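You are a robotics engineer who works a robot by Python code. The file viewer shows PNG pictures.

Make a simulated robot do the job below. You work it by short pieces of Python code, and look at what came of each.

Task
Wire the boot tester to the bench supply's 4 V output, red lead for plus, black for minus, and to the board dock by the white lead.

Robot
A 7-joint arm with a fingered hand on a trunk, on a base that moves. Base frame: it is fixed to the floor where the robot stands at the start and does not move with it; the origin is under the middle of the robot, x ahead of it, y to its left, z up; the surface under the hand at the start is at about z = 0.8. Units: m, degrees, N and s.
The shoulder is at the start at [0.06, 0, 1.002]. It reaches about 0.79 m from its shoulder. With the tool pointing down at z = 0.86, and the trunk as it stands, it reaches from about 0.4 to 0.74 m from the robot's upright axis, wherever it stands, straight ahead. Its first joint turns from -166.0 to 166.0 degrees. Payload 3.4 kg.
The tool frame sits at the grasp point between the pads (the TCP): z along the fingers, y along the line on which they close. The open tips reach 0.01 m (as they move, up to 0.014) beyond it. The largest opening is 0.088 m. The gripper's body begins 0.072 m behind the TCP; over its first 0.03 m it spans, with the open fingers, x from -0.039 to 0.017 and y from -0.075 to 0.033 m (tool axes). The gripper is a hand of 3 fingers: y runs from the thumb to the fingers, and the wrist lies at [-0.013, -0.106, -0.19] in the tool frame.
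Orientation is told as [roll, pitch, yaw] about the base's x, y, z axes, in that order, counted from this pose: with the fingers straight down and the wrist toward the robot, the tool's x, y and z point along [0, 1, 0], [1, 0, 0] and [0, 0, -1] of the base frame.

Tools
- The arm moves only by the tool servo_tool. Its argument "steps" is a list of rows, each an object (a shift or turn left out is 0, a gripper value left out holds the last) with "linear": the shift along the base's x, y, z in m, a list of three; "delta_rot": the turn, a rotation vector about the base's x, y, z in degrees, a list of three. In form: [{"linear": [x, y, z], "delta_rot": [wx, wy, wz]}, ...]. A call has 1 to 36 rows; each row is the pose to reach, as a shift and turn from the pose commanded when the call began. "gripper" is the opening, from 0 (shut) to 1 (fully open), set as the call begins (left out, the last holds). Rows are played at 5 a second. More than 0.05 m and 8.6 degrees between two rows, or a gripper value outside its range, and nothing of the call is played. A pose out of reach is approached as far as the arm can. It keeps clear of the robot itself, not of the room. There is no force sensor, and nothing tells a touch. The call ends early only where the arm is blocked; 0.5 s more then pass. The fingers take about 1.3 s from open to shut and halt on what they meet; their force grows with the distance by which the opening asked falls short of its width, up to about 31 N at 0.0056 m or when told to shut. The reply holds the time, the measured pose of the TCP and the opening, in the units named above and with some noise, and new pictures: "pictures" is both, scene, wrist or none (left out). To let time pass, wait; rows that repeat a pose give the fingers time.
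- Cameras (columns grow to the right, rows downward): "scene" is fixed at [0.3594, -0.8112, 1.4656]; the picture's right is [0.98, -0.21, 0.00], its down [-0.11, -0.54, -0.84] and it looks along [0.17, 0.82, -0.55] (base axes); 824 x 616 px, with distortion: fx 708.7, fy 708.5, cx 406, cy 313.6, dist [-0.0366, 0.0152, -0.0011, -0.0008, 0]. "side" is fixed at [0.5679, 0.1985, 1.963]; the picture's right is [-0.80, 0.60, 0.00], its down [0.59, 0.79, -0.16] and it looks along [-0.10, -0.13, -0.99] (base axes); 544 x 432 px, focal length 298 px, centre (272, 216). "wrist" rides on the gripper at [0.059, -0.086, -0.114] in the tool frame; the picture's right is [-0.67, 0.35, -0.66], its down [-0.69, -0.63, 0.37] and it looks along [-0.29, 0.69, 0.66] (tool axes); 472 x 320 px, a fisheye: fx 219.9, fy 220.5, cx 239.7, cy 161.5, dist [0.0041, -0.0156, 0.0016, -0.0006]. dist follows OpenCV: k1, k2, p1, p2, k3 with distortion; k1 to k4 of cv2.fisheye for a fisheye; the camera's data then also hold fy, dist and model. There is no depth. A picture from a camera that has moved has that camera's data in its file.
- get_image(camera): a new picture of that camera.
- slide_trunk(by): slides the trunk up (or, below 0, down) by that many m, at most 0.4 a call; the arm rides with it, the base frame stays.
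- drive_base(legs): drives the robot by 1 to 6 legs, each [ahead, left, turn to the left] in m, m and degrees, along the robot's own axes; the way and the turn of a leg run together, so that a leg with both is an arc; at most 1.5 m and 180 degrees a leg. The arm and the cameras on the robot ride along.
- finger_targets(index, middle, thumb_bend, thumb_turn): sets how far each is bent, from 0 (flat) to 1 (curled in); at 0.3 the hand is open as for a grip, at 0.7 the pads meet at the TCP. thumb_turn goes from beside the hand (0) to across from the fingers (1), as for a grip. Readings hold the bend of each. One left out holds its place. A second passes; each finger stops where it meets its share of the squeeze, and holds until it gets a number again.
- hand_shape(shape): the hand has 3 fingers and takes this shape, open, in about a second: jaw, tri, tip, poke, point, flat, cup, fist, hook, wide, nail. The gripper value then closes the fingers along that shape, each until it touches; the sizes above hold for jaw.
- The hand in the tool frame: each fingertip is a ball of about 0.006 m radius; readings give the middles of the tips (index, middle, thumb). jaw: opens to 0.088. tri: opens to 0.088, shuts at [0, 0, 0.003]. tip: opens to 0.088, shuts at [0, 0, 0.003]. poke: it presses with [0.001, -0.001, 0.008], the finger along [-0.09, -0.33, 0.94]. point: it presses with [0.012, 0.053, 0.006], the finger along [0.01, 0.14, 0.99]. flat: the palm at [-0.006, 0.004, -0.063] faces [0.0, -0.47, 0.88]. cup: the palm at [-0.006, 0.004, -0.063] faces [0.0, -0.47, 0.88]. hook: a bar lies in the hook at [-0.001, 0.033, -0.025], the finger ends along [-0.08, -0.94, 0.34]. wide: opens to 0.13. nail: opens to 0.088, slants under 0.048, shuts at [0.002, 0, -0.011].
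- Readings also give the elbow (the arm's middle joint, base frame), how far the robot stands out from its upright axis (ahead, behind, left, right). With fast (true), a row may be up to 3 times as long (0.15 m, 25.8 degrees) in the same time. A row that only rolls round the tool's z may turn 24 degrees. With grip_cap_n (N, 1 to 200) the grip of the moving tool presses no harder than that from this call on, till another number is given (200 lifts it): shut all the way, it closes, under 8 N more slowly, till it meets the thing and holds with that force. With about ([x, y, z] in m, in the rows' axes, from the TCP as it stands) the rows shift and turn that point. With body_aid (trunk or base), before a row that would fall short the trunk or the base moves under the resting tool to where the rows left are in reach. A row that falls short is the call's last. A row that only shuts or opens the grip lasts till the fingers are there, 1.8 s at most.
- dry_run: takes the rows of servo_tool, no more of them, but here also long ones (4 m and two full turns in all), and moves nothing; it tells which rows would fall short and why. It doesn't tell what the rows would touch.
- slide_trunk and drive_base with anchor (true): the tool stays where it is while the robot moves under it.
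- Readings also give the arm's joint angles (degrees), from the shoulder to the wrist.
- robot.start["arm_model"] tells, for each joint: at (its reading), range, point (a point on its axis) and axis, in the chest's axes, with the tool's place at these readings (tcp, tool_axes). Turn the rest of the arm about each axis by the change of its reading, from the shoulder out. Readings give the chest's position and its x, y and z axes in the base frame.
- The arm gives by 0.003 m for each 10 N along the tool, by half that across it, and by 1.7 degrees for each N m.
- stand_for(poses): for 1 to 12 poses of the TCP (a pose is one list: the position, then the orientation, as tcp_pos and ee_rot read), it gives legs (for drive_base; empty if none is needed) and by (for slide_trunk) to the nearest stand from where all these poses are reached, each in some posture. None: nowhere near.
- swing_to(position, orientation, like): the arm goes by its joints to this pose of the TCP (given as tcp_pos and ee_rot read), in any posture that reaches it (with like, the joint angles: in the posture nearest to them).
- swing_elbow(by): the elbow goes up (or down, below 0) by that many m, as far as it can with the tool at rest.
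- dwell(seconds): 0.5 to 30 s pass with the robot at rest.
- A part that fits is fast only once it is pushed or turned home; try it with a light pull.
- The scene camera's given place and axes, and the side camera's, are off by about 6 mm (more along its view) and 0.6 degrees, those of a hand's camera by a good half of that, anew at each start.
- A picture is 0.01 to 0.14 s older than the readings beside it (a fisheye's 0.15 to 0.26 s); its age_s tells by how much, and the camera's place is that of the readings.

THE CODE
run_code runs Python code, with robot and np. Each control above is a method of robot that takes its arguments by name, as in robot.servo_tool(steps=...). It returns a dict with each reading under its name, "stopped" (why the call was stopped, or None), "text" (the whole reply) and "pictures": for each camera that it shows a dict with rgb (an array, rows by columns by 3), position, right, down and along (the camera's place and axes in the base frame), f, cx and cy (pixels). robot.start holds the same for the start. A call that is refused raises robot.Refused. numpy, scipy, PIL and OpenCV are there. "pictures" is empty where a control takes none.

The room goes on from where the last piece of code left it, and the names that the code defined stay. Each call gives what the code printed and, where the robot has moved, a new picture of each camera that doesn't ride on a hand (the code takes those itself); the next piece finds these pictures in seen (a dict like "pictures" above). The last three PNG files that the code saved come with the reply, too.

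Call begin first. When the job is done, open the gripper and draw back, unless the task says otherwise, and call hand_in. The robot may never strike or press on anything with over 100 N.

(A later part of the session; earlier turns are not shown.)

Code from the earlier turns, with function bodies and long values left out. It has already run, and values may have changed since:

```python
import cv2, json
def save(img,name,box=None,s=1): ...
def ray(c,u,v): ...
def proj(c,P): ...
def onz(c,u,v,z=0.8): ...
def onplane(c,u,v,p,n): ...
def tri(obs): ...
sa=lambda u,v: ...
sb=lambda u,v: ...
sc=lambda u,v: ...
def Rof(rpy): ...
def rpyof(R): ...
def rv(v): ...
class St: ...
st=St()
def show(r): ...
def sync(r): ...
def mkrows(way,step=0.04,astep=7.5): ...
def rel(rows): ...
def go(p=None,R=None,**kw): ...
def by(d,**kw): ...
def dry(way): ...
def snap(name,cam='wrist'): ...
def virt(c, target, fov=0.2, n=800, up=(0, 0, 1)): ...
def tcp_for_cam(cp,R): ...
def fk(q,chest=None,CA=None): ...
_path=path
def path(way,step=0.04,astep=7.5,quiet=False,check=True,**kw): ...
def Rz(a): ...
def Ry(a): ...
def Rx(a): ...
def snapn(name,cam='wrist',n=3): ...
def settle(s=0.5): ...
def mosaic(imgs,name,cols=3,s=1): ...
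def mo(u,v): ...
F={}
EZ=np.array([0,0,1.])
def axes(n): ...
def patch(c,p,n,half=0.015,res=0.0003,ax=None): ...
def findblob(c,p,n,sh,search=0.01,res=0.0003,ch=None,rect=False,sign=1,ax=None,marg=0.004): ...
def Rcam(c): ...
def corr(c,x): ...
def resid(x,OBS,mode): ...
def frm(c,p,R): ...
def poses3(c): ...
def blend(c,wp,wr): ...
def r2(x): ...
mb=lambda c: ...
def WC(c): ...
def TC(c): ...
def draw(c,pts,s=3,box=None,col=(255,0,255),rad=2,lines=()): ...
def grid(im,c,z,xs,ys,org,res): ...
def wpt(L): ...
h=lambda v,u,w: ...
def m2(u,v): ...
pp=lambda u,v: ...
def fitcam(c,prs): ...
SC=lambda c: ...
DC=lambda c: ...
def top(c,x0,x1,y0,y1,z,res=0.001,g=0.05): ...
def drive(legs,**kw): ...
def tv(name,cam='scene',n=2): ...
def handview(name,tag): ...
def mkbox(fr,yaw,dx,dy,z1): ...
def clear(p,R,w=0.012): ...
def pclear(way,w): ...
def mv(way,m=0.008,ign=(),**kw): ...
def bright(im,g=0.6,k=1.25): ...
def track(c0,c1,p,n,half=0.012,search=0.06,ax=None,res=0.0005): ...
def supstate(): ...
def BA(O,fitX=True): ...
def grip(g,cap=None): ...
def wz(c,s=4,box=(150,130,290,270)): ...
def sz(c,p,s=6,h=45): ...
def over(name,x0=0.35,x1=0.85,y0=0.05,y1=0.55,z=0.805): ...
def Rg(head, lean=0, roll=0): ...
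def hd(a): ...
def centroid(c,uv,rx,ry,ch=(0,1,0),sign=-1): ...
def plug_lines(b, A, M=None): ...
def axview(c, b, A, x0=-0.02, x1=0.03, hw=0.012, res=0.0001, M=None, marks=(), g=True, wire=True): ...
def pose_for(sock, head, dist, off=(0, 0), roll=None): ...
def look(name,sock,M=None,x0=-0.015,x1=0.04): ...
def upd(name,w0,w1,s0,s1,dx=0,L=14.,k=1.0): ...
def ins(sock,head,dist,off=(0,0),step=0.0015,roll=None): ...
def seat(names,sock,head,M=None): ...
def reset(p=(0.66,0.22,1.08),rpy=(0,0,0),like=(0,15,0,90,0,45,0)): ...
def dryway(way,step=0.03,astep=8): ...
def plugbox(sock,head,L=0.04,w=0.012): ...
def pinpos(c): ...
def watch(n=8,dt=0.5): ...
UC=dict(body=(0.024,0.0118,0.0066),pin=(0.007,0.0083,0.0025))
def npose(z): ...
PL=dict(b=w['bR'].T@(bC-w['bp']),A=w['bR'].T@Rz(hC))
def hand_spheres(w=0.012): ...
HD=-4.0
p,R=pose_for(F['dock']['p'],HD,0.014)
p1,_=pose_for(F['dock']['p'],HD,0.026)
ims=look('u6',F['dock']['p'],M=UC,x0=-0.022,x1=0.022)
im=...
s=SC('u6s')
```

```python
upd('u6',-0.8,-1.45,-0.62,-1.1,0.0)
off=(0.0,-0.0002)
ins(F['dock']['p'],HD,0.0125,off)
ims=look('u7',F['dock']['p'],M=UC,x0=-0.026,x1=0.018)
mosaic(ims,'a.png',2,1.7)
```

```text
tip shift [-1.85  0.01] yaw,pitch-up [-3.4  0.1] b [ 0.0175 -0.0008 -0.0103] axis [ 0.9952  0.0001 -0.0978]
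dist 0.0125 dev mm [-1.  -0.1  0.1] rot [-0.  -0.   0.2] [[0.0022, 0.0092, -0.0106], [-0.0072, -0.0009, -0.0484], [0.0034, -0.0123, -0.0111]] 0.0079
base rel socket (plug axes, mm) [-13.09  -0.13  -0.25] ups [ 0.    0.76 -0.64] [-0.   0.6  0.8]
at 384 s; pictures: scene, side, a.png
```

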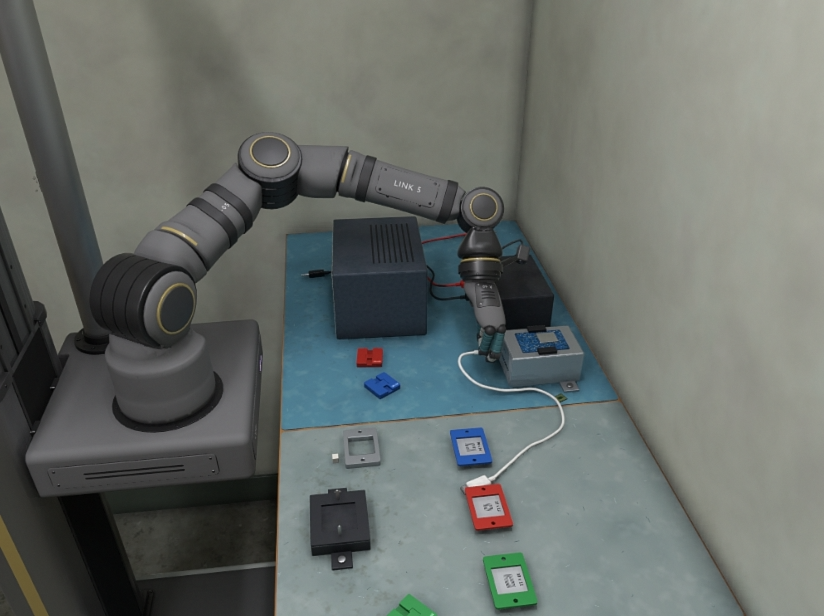

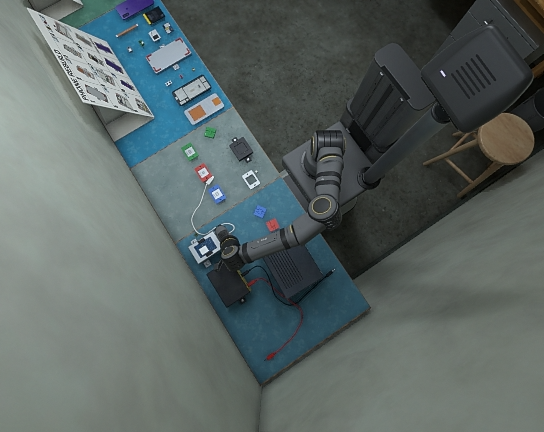

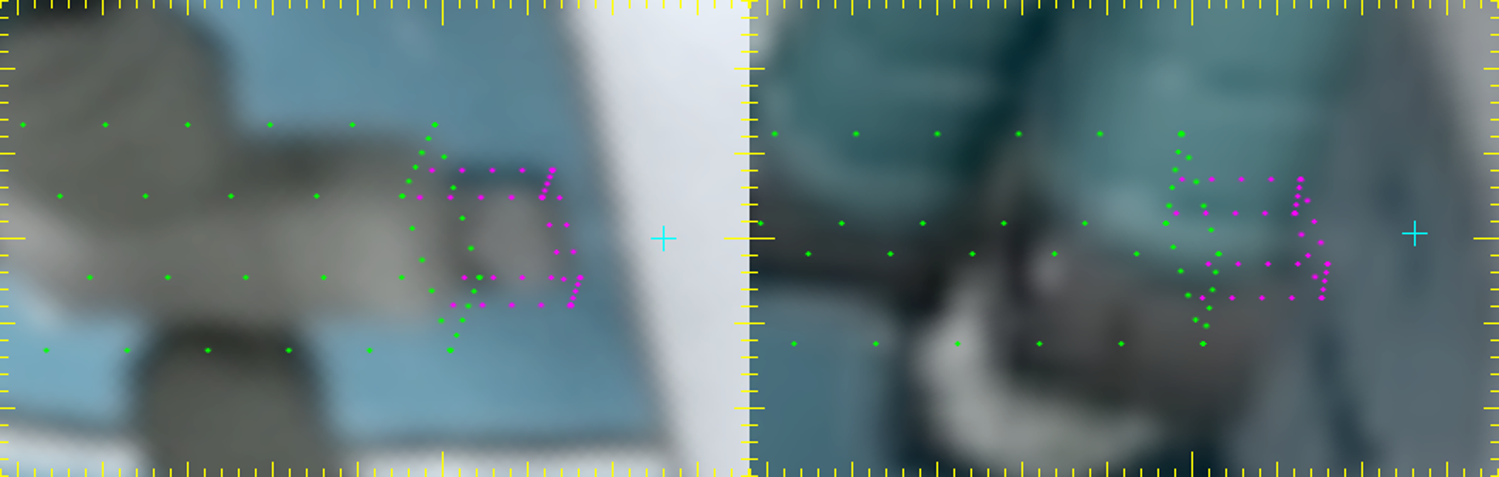

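```python
off=(-0.0004,-0.0001)
ins(F['dock']['p'],HD,0.009,off,step=0.001)
snapn('u8a')
ins(F['dock']['p'],HD,0.0035,off,step=0.0008)
ims=look('u8',F['dock']['p'],M=UC,x0=-0.026,x1=0.018)
ims[1]=ims[0]; ims[0]=axview(TC('u8a'),PL['b'],PL['A'],-0.026,0.018,0.014,M=UC)[0]
mosaic(ims,'a.png',2,1.7)
```

```text
dist 0.009 dev mm [-0.7  0.3  1.1] rot [ 0.1 -0.   0.2] [[0.0022, 0.0092, -0.0106], [-0.0072, -0.0009, -0.0484], [0.0034, -0.0123, -0.0111]] 0.0079
dist 0.0035 dev mm [-1.  -0.2 -1.3] rot [-0.  -0.1  0.2] [[0.0022, 0.0092, -0.0106], [-0.0072, -0.0009, -0.0484], [0.0019, -0.0115, -0.0108]] 0.0075
base rel socket (plug axes, mm) [-4.37 -0.45 -0.54] ups [ 0.    0.76 -0.64] [0.  0.6 0.8]
at 389 s; pictures: scene, side, a.png
```

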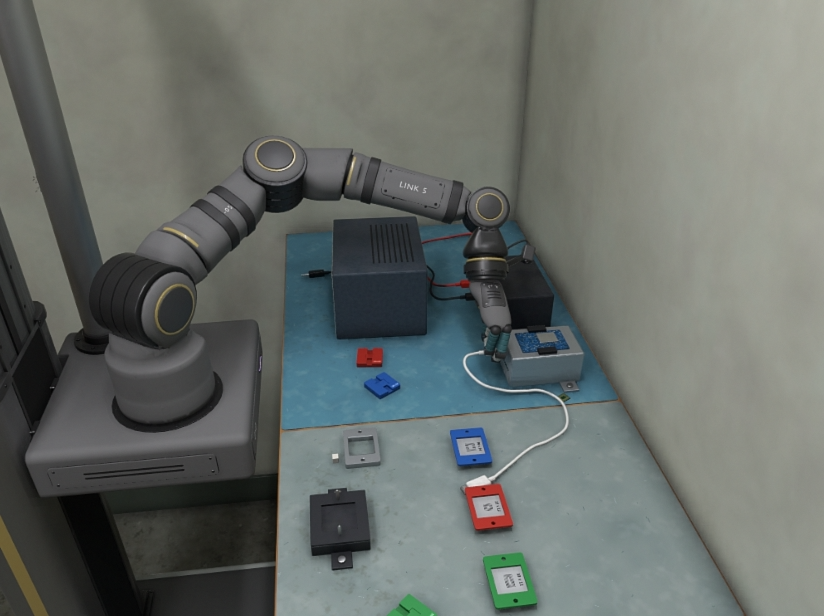

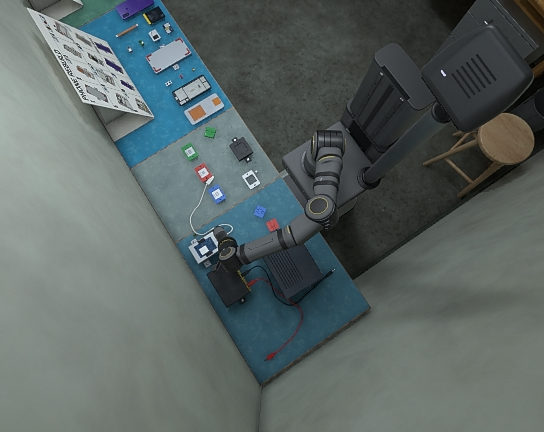

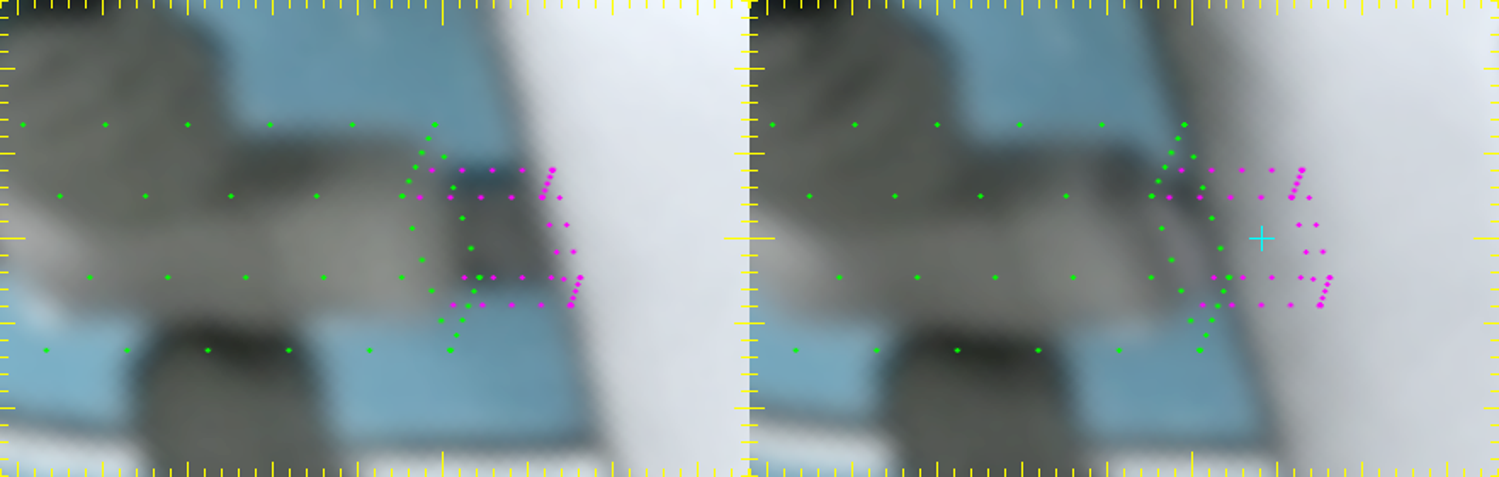

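```python
def stretch(im,lo=2,hi=85):
    a,b=np.percentile(im,lo),np.percentile(im,hi); return (np.clip((im.astype(float)-a)/(b-a),0,1)*255).astype(np.uint8)
snapn('u8b','wrist',10); snapn('u8bs','scene',8)
ims=[stretch(axview(TC(k),PL['b'],PL['A'],-0.034,0.014,0.014,M=UC,g=False,wire=False)[0]) for k in ['u7','u8a','u8','u8b']]
mosaic(ims,'a.png',2,1.6)
mosaic([sz(SC(k),np.array([0.645,0.004,0.84]),12,30) for k in ['u7s','u8bs']],'b.png',2)
```

```text
at 389 s; pictures: a.png, b.png
```

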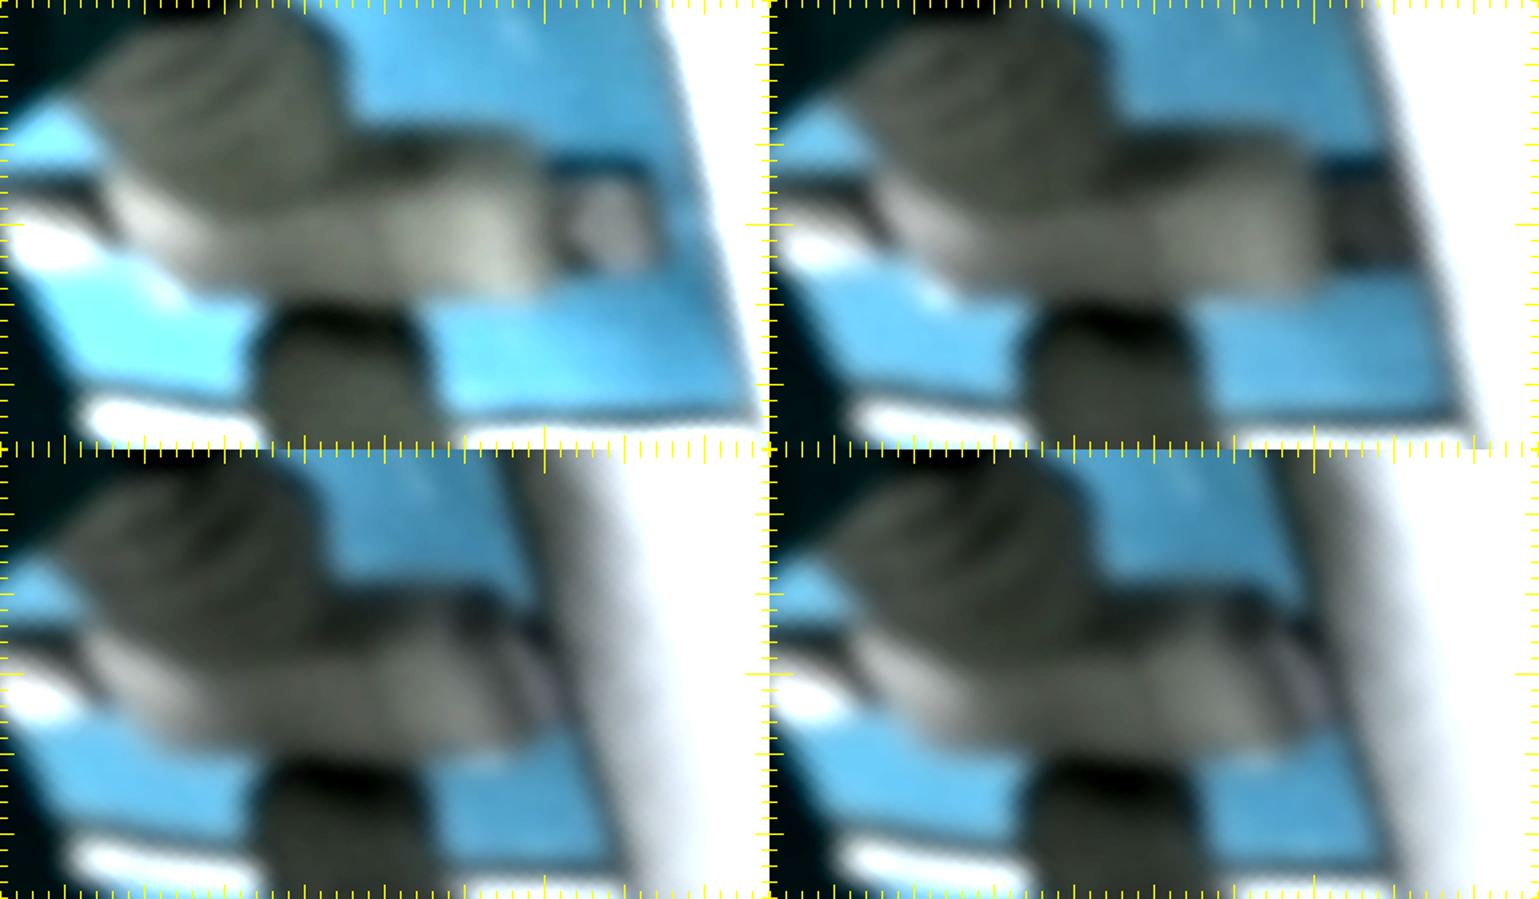

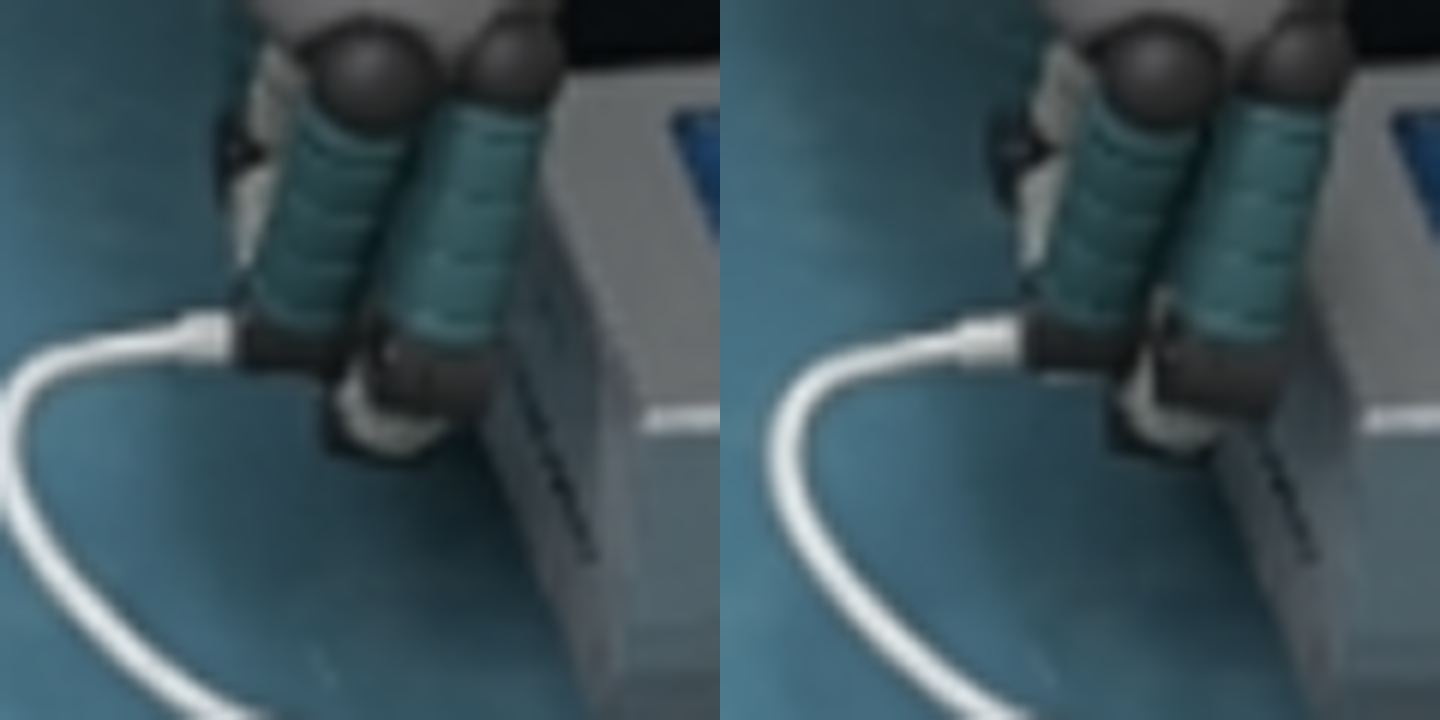

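```python
ins(F['dock']['p'],HD,0.0015,off,step=0.0007)
snapn('u9','wrist',8); snapn('u9s','scene',8)
def sview(k,M,x0=-0.034,x1=0.014,lo=2,hi=85): return stretch(axview(TC(k),PL['b'],PL['A'],x0,x1,0.014,M=M,g=False,wire=False)[0],lo,hi)
mosaic([sview(k,UC) for k in ['u8b','u9']],'a.png',2,1.6)
mosaic([sz(SC(k),np.array([0.645,0.004,0.84]),12,30) for k in ['u8bs','u9s']],'b.png',2)
```

```text
dist 0.0015 dev mm [-2.4 -0.  -0.2] rot [ 0.   0.1 -0. ] [[0.0022, 0.0092, -0.0106], [-0.0072, -0.0009, -0.0484], [0.0012, -0.0121, -0.0105]] 0.0075
at 391 s; pictures: scene, side, a.png, b.png
```

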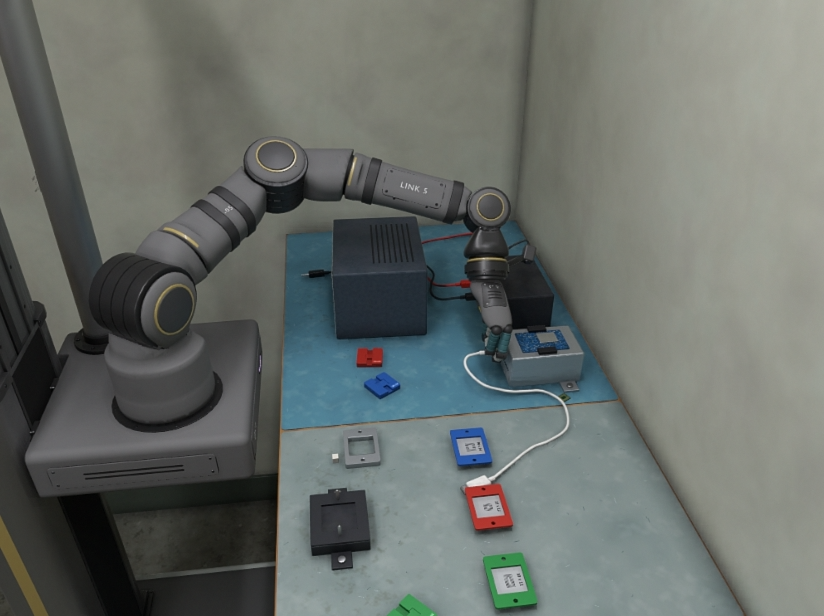

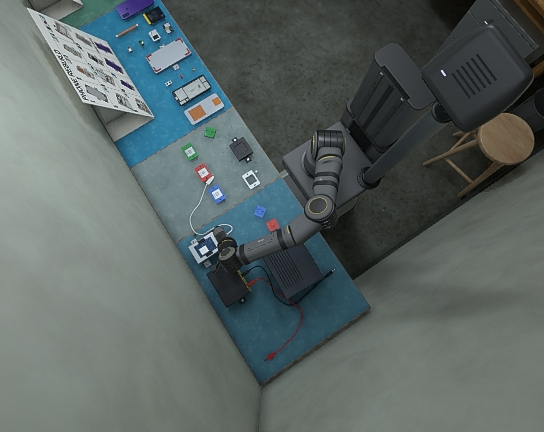

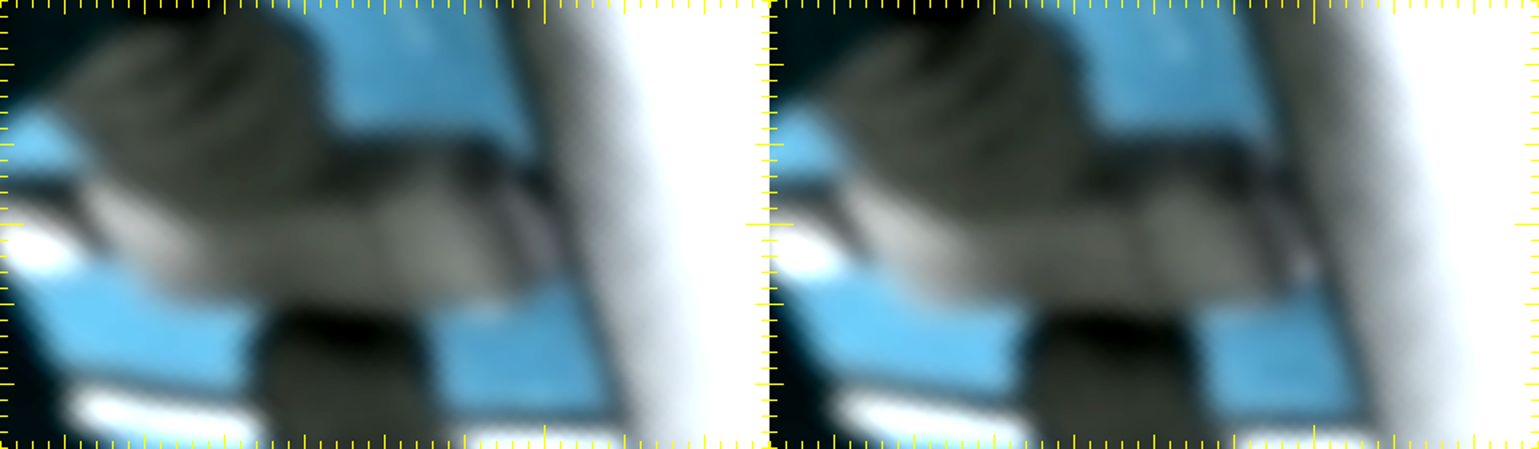

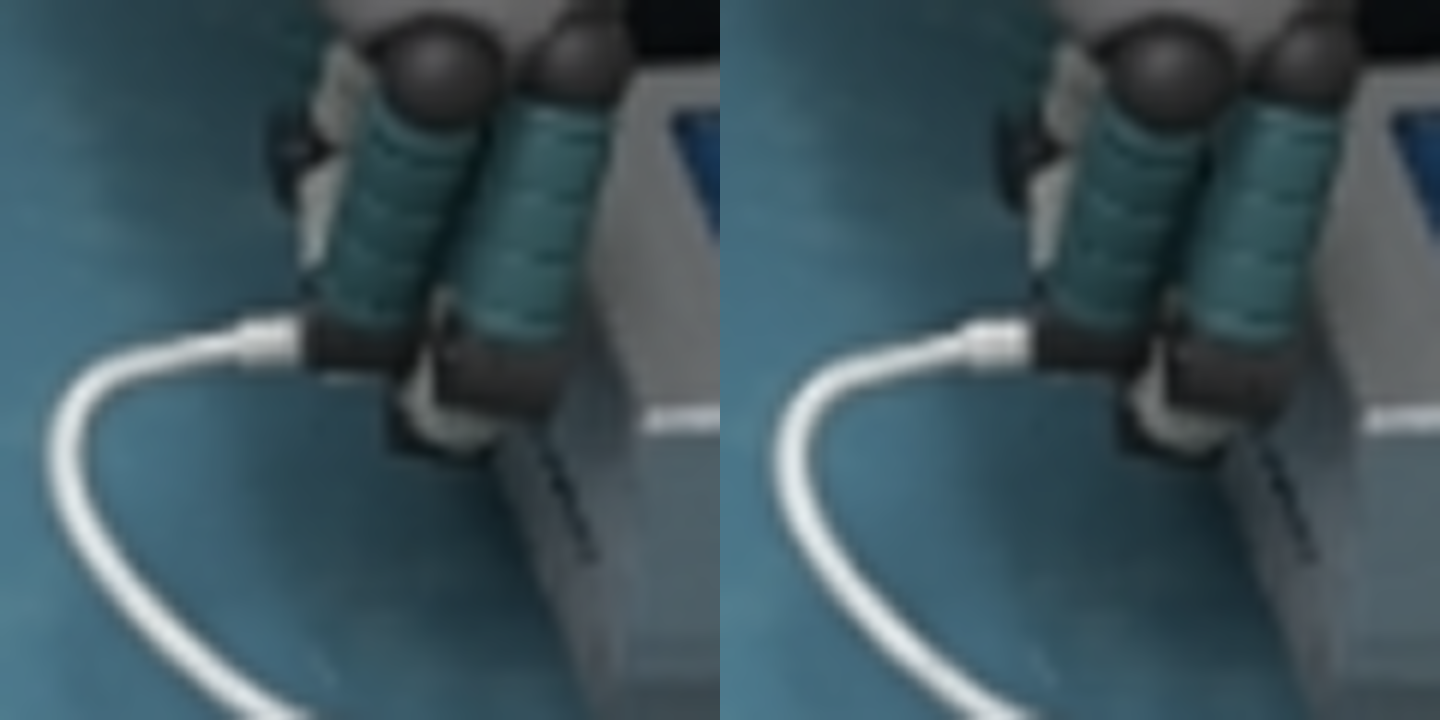

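```python
grip(0.0,14)
ins(F['dock']['p'],HD,-0.001,off,step=0.0007)
snapn('u10','wrist',8); snapn('u10s','scene',8)
mosaic([sview(k,UC) for k in ['u9','u10']],'a.png',2,1.6)
mosaic([sz(SC(k),np.array([0.645,0.004,0.84]),12,30) for k in ['u9s','u10s']],'b.png',2)
```

```text
w 0.0078 [[0.0034, 0.0091, -0.0094], [-0.0072, -0.0009, -0.0484], [0.002, -0.0107, -0.0115]] [0.74, 1.0, 0.5, 1.0] dp [-1.9  0.4 -0.6]
dist -0.001 dev mm [-3.9  0.2 -0.8] rot [ 0.1  0.1 -0. ] [[0.0034, 0.0091, -0.0094], [-0.0072, -0.0009, -0.0484], [0.002, -0.0107, -0.0115]] 0.0078
at 394 s; pictures: scene, side, a.png, b.png
```

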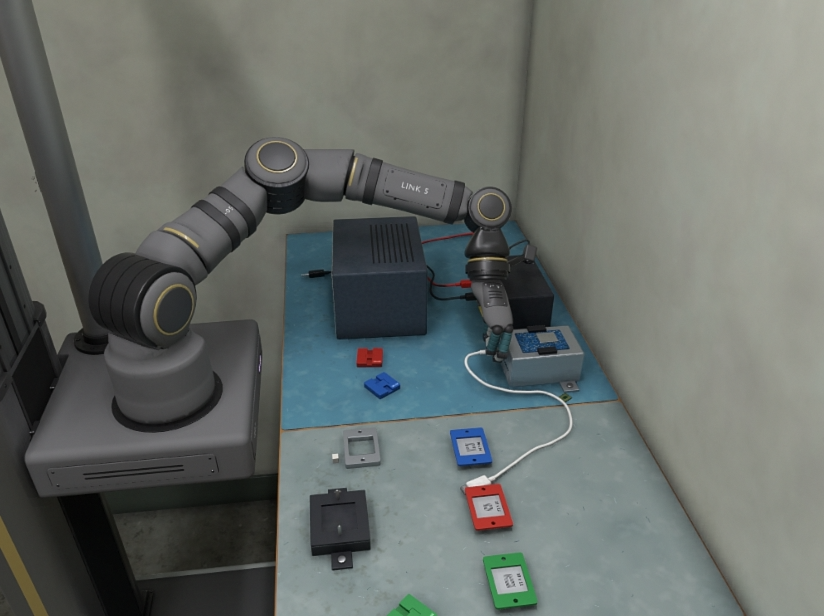

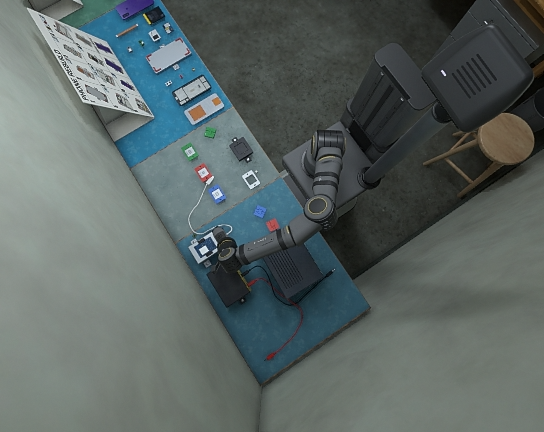

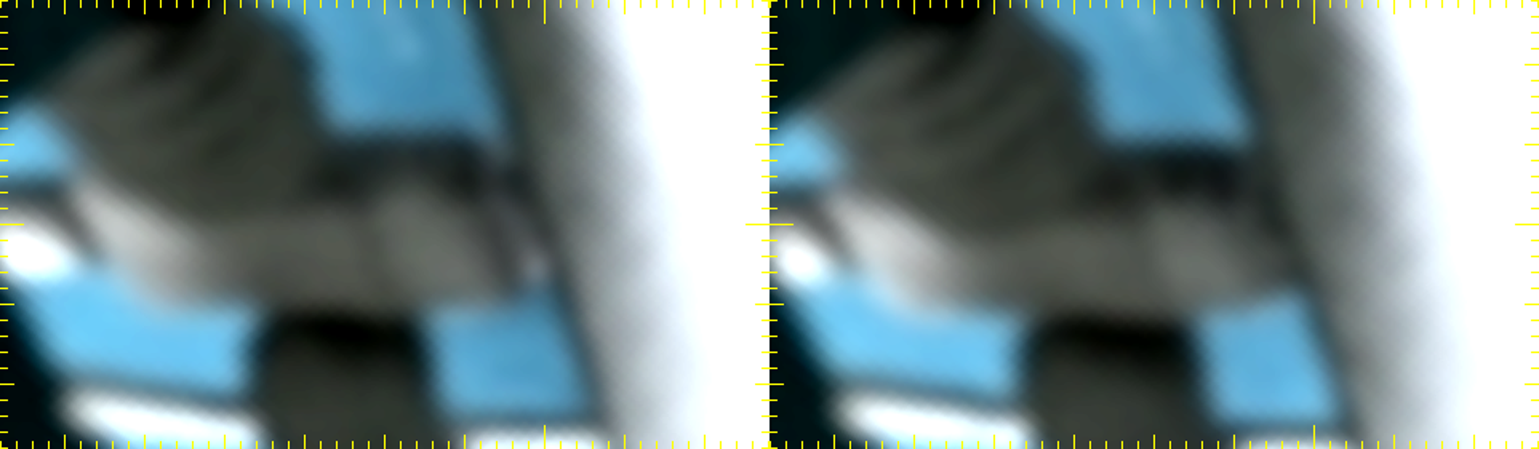

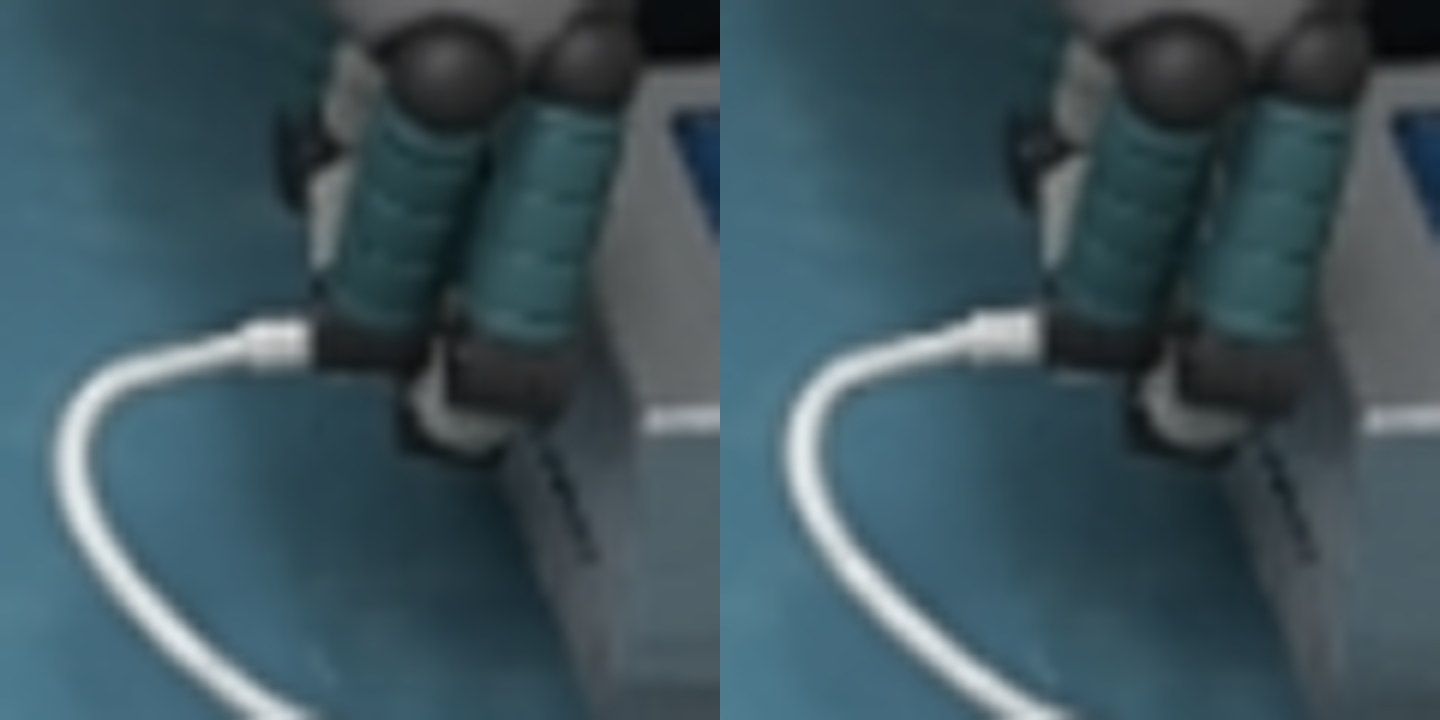

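```python
def relief(k,ref='u10s'):
    return track(SC(ref),SC(k),F['dock']['p']-hd(HD)*0.040,None,half=0.004,search=0.008,ax=(hd(HD),-EZ),res=0.0002)
ims=[];im2=[]
for i,dd in enumerate([-0.0035,-0.006]):
    ins(F['dock']['p'],HD,dd,off,step=0.0007)
    snapn('u1%d'%(i+1),'wrist',8); snapn('u1%ds'%(i+1),'scene',8); print(relief('u1%ds'%(i+1)))
mosaic([sview(k,UC) for k in ['u11','u12']],'a.png',2,1.6)
mosaic([sz(SC(k),np.array([0.645,0.004,0.84]),12,30) for k in ['u11s','u12s']],'b.png',2)
```

```text
dist -0.0035 dev mm [-5.  -0.3  1.3] rot [ 0.   0.1 -0.1] [[0.0034, 0.0091, -0.0094], [-0.0072, -0.0009, -0.0484], [0.0019, -0.0113, -0.0121]] 0.0074
(array([ 0.0012, -0.0001,  0.0006]), 0.9866943359375)
dist -0.006 dev mm [-3.5 -0.1 -0.4] rot [ 0.   0.1 -0. ] [[0.0034, 0.0091, -0.0094], [-0.0072, -0.0009, -0.0484], [0.0024, -0.0112, -0.0116]] 0.0073
(array([ 0.0016, -0.0001,  0.001 ]), 0.9786644577980042)
at 397 s; pictures: scene, side, a.png, b.png
```

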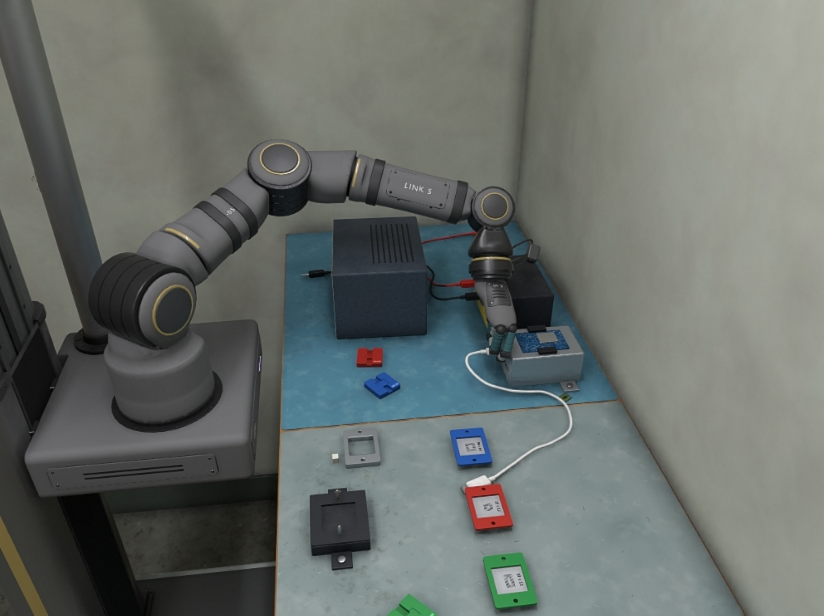

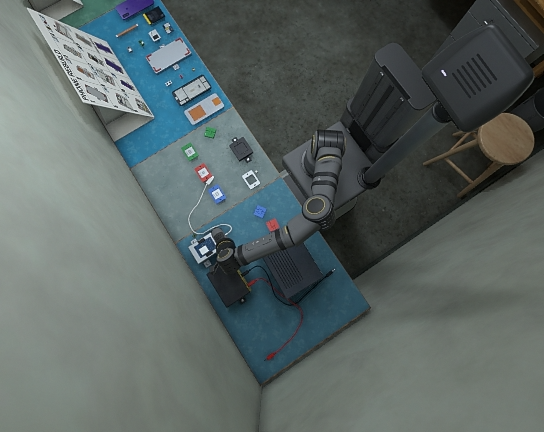

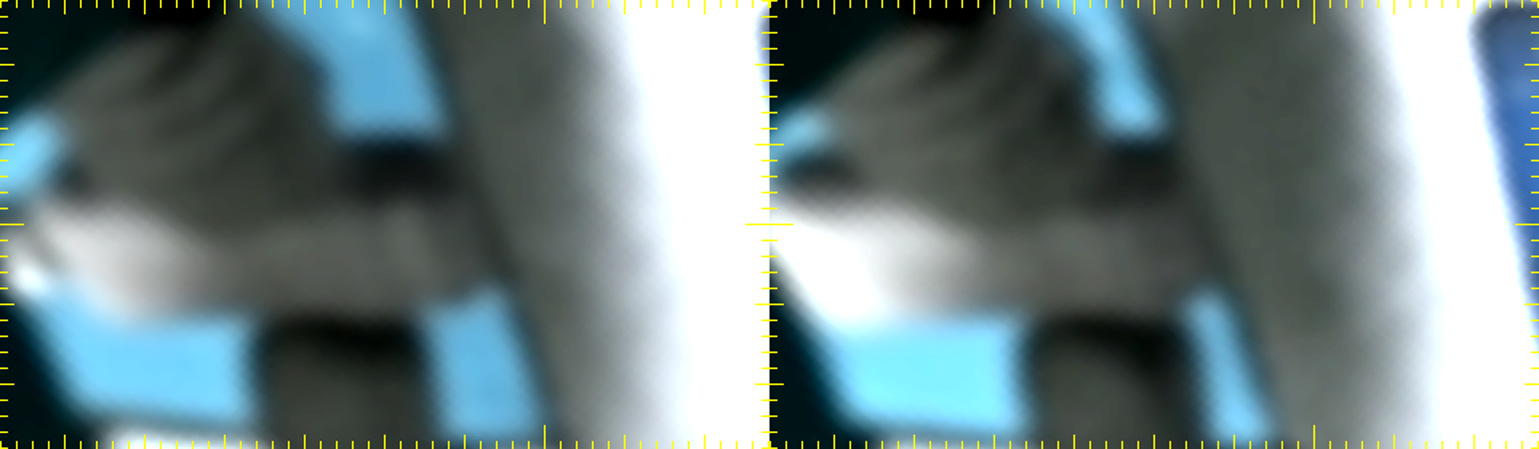

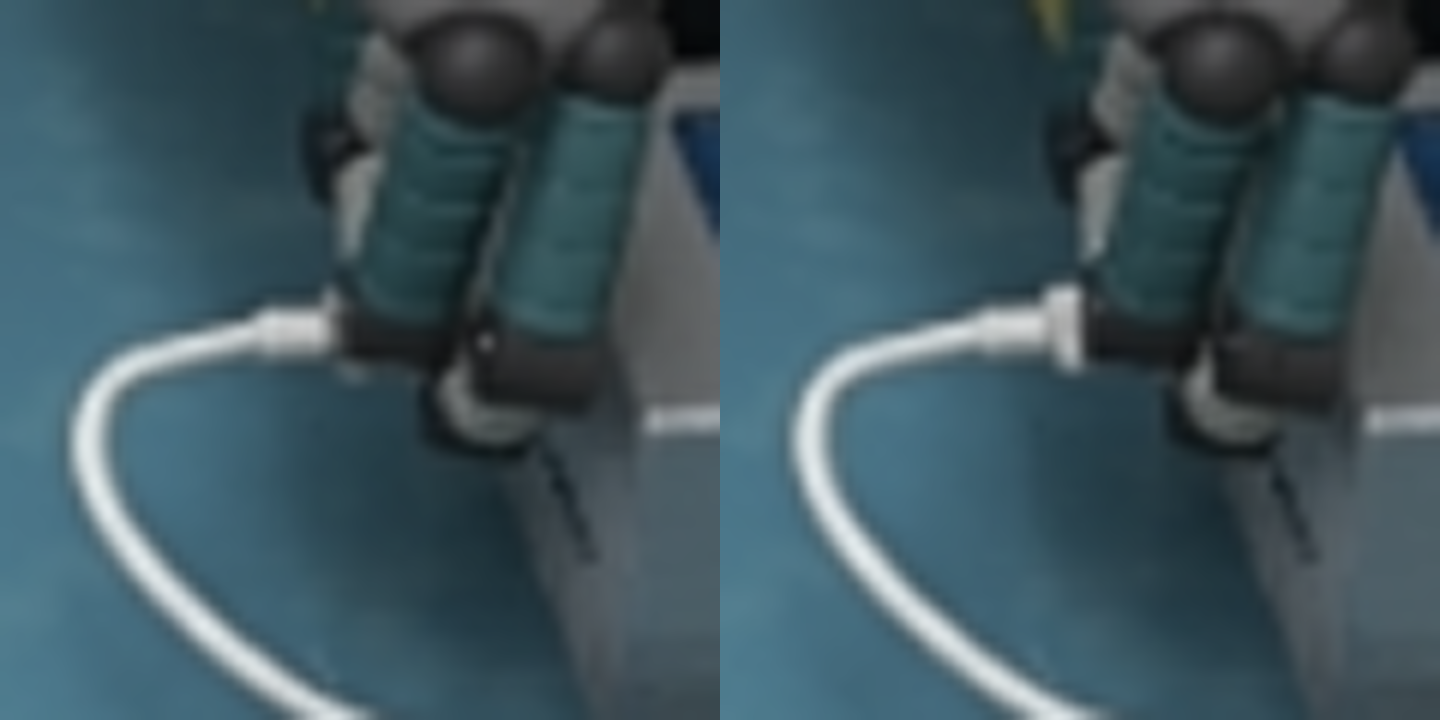

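```python
ims=[axview(SC('u12s'),F['dock']['p'],Rz(HD),-0.045,0.005,0.012,M=UC)[0]]
ins(F['dock']['p'],HD,-0.002,off,step=0.001)
grip(0.14); snapn('u13','wrist',4); snapn('u13s','scene',8); print(relief('u13s'))
ims.append(axview(SC('u13s'),F['dock']['p'],Rz(HD),-0.045,0.005,0.012,M=UC)[0])
mosaic(ims,'a.png',2,1.5); save(sview('u13',UC),'b.png',None,1.6)
```

```text
dist -0.002 dev mm [-1.3  0.2 -0.1] rot [0.  0.1 0.2] [[0.0034, 0.0091, -0.0094], [-0.0072, -0.0009, -0.0484], [0.0027, -0.0121, -0.0109]] 0.0073
w 0.0104 [[0.0033, 0.0105, -0.0102], [-0.0072, -0.0009, -0.0484], [0.0033, -0.0137, -0.0111]] [0.73, 1.0, 0.5, 1.0] dp [-0.3  0.5 -0.5]
(array([ 0.0012, -0.0001, -0.0014]), 0.9871593117713928)
at 400 s; pictures: scene, side, a.png, b.png
```

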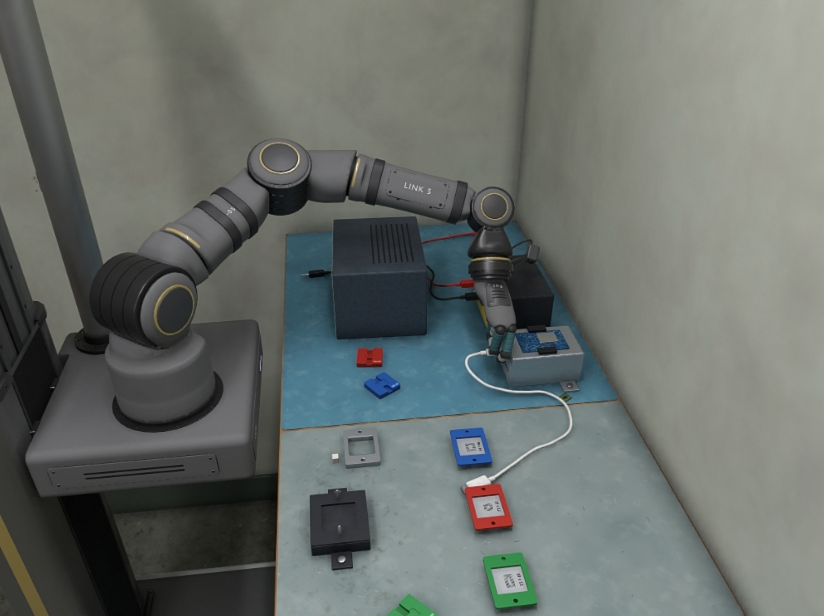

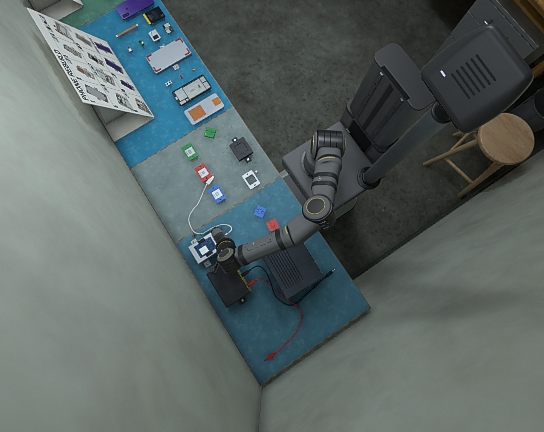

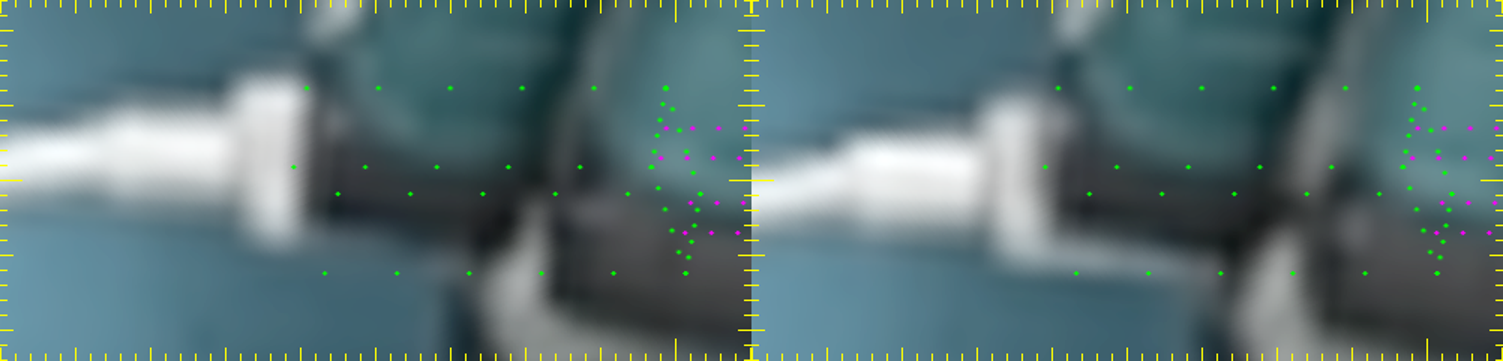

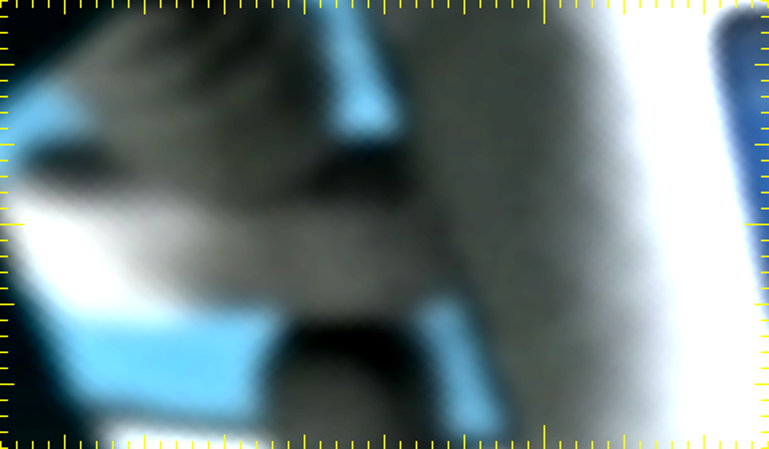

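```python
grip(0.17)
midt=np.array([0.003,-0.0013,-0.0108])
Rn=Rg(HD,1,0)
def nposeS(sock,head,d,R,dy=0,dz=0): return np.array(sock)-hd(head)*d+Rz(head)[:,1]*dy+EZ*dz-R@midt
go(nposeS(F['dock']['p'],HD,0.0205,Rn,-0.0003,0.0),Rn,step=0.002,astep=1.5); settle(); snapn('u14','wrist',4); snapn('u14s','scene',6); print(relief('u14s'))
grip(0.0,28); snapn('u15','wrist',4); snapn('u15s','scene',6); print(relief('u15s'))
def wv(k,sock,head,M,x0=-0.04,x1=0.008): return axview(WC(k),np.array(sock),Rz(head),x0,x1,0.014,M=M)[0]
def sv(k,sock,head,M,x0=-0.04,x1=0.008): return axview(SC(k),np.array(sock),Rz(head),x0,x1,0.014,M=M)[0]
mosaic([wv('u14',F['dock']['p'],HD,UC),sv('u14s',F['dock']['p'],HD,UC),wv('u15',F['dock']['p'],HD,UC),sv('u15s',F['dock']['p'],HD,UC)],'a.png',2,1.55)
```

```text
w 0.0154 [[0.0021, 0.0145, -0.0094], [-0.0061, -0.0043, -0.04], [0.0018, -0.0128, -0.0111]] [0.72, 0.94, 0.5, 1.0] dp [-0.3  0.4 -0.5]
t 402.9 p [0.6461, 0.0049, 0.8314] rot [1.0, -0.1, -93.9] w 0.0154 q [-60.3, 67.9, -70.6, 83.4, 26.4, 67.7, 87.4] stop None
(array([-0.0006,  0.    , -0.0028]), 0.9402654767036438)
w 0.0067 [[0.0026, 0.0088, -0.0107], [-0.0072, -0.0024, -0.0487], [0.0023, -0.0097, -0.0121]] [0.74, 1.0, 0.5, 1.0] dp [-0.8  0.7 -0.4]
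(array([-0.0014,  0.0001, -0.0016]), 0.9358192682266235)
at 405 s; pictures: scene, side, a.png
```

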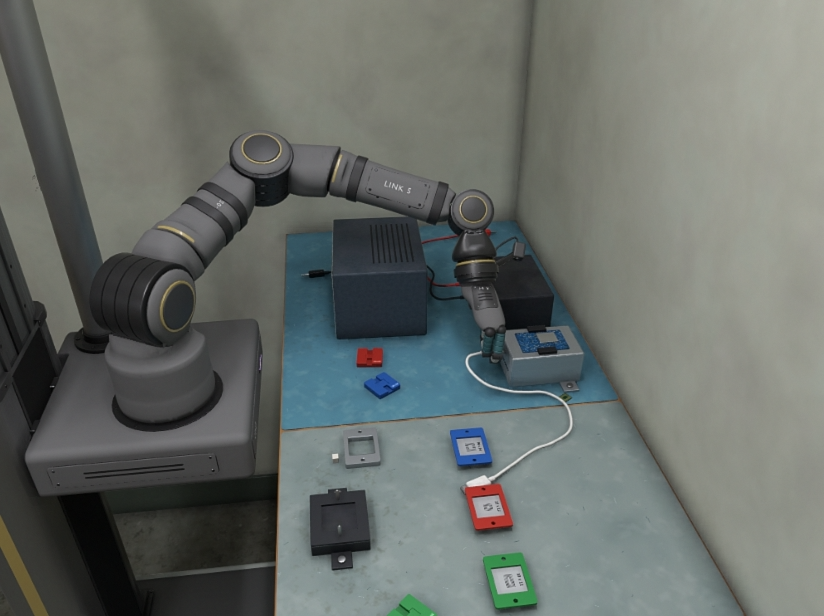

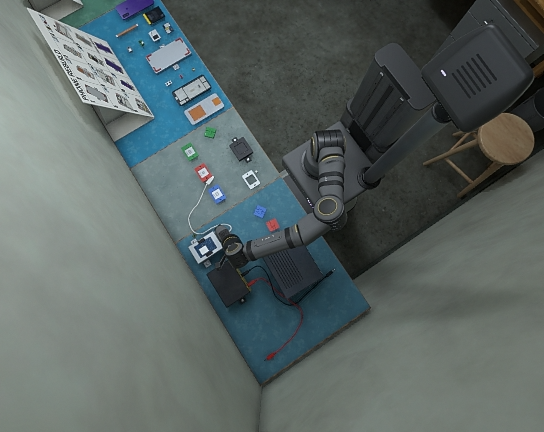

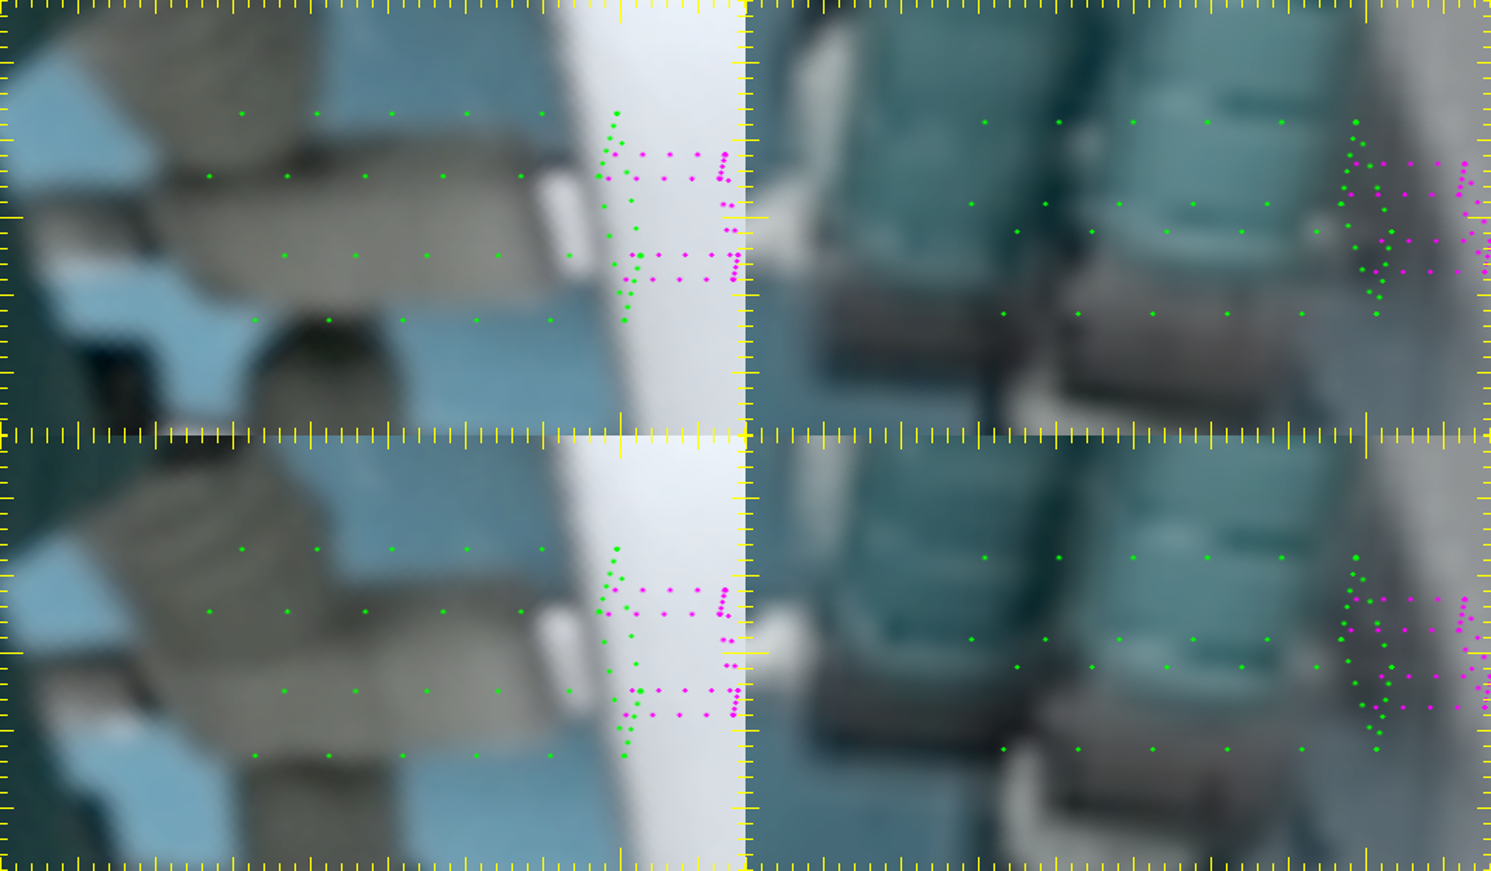

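```python
def nud(dx=0,dy=0,dz=0,head=None,step=0.0008,rot=None):
    head=HD if head is None else head
    _path([(st.p+Rz(head)@np.array([dx,dy,dz])/1000,st.R if rot is None else rot)],step=step,astep=1,quiet=True); settle(); r=st.r
    print('dev mm',(Rz(head).T@(np.array(r['tcp_pos'])-st.p)*1000).round(1),r['fingertips'],r['gripper_width'])
nud(0.8,1.2,-1.0)
snapn('u16','wrist',4); snapn('u16s','scene',6)
ims=[wv('u16',F['dock']['p'],HD,UC,-0.044,0.004),sv('u16s',F['dock']['p'],HD,UC,-0.05,-0.002)]
nud(4.0)
snapn('u17','wrist',4); snapn('u17s','scene',6)
ims+=[wv('u17',F['dock']['p'],HD,UC,-0.044,0.004),sv('u17s',F['dock']['p'],HD,UC,-0.05,-0.002)]
mosaic(ims,'a.png',2,1.55)
```

```text
dev mm [-1.8 -1.7 -0.7] [[0.0026, 0.0088, -0.0107], [-0.0072, -0.0024, -0.0487], [0.0023, -0.0097, -0.0121]] 0.0067
dev mm [-4.6 -0.6  0.8] [[0.0026, 0.0088, -0.0107], [-0.0072, -0.0024, -0.0487], [0.0003, -0.0105, -0.0129]] 0.0067
at 408 s; pictures: scene, side, a.png
```

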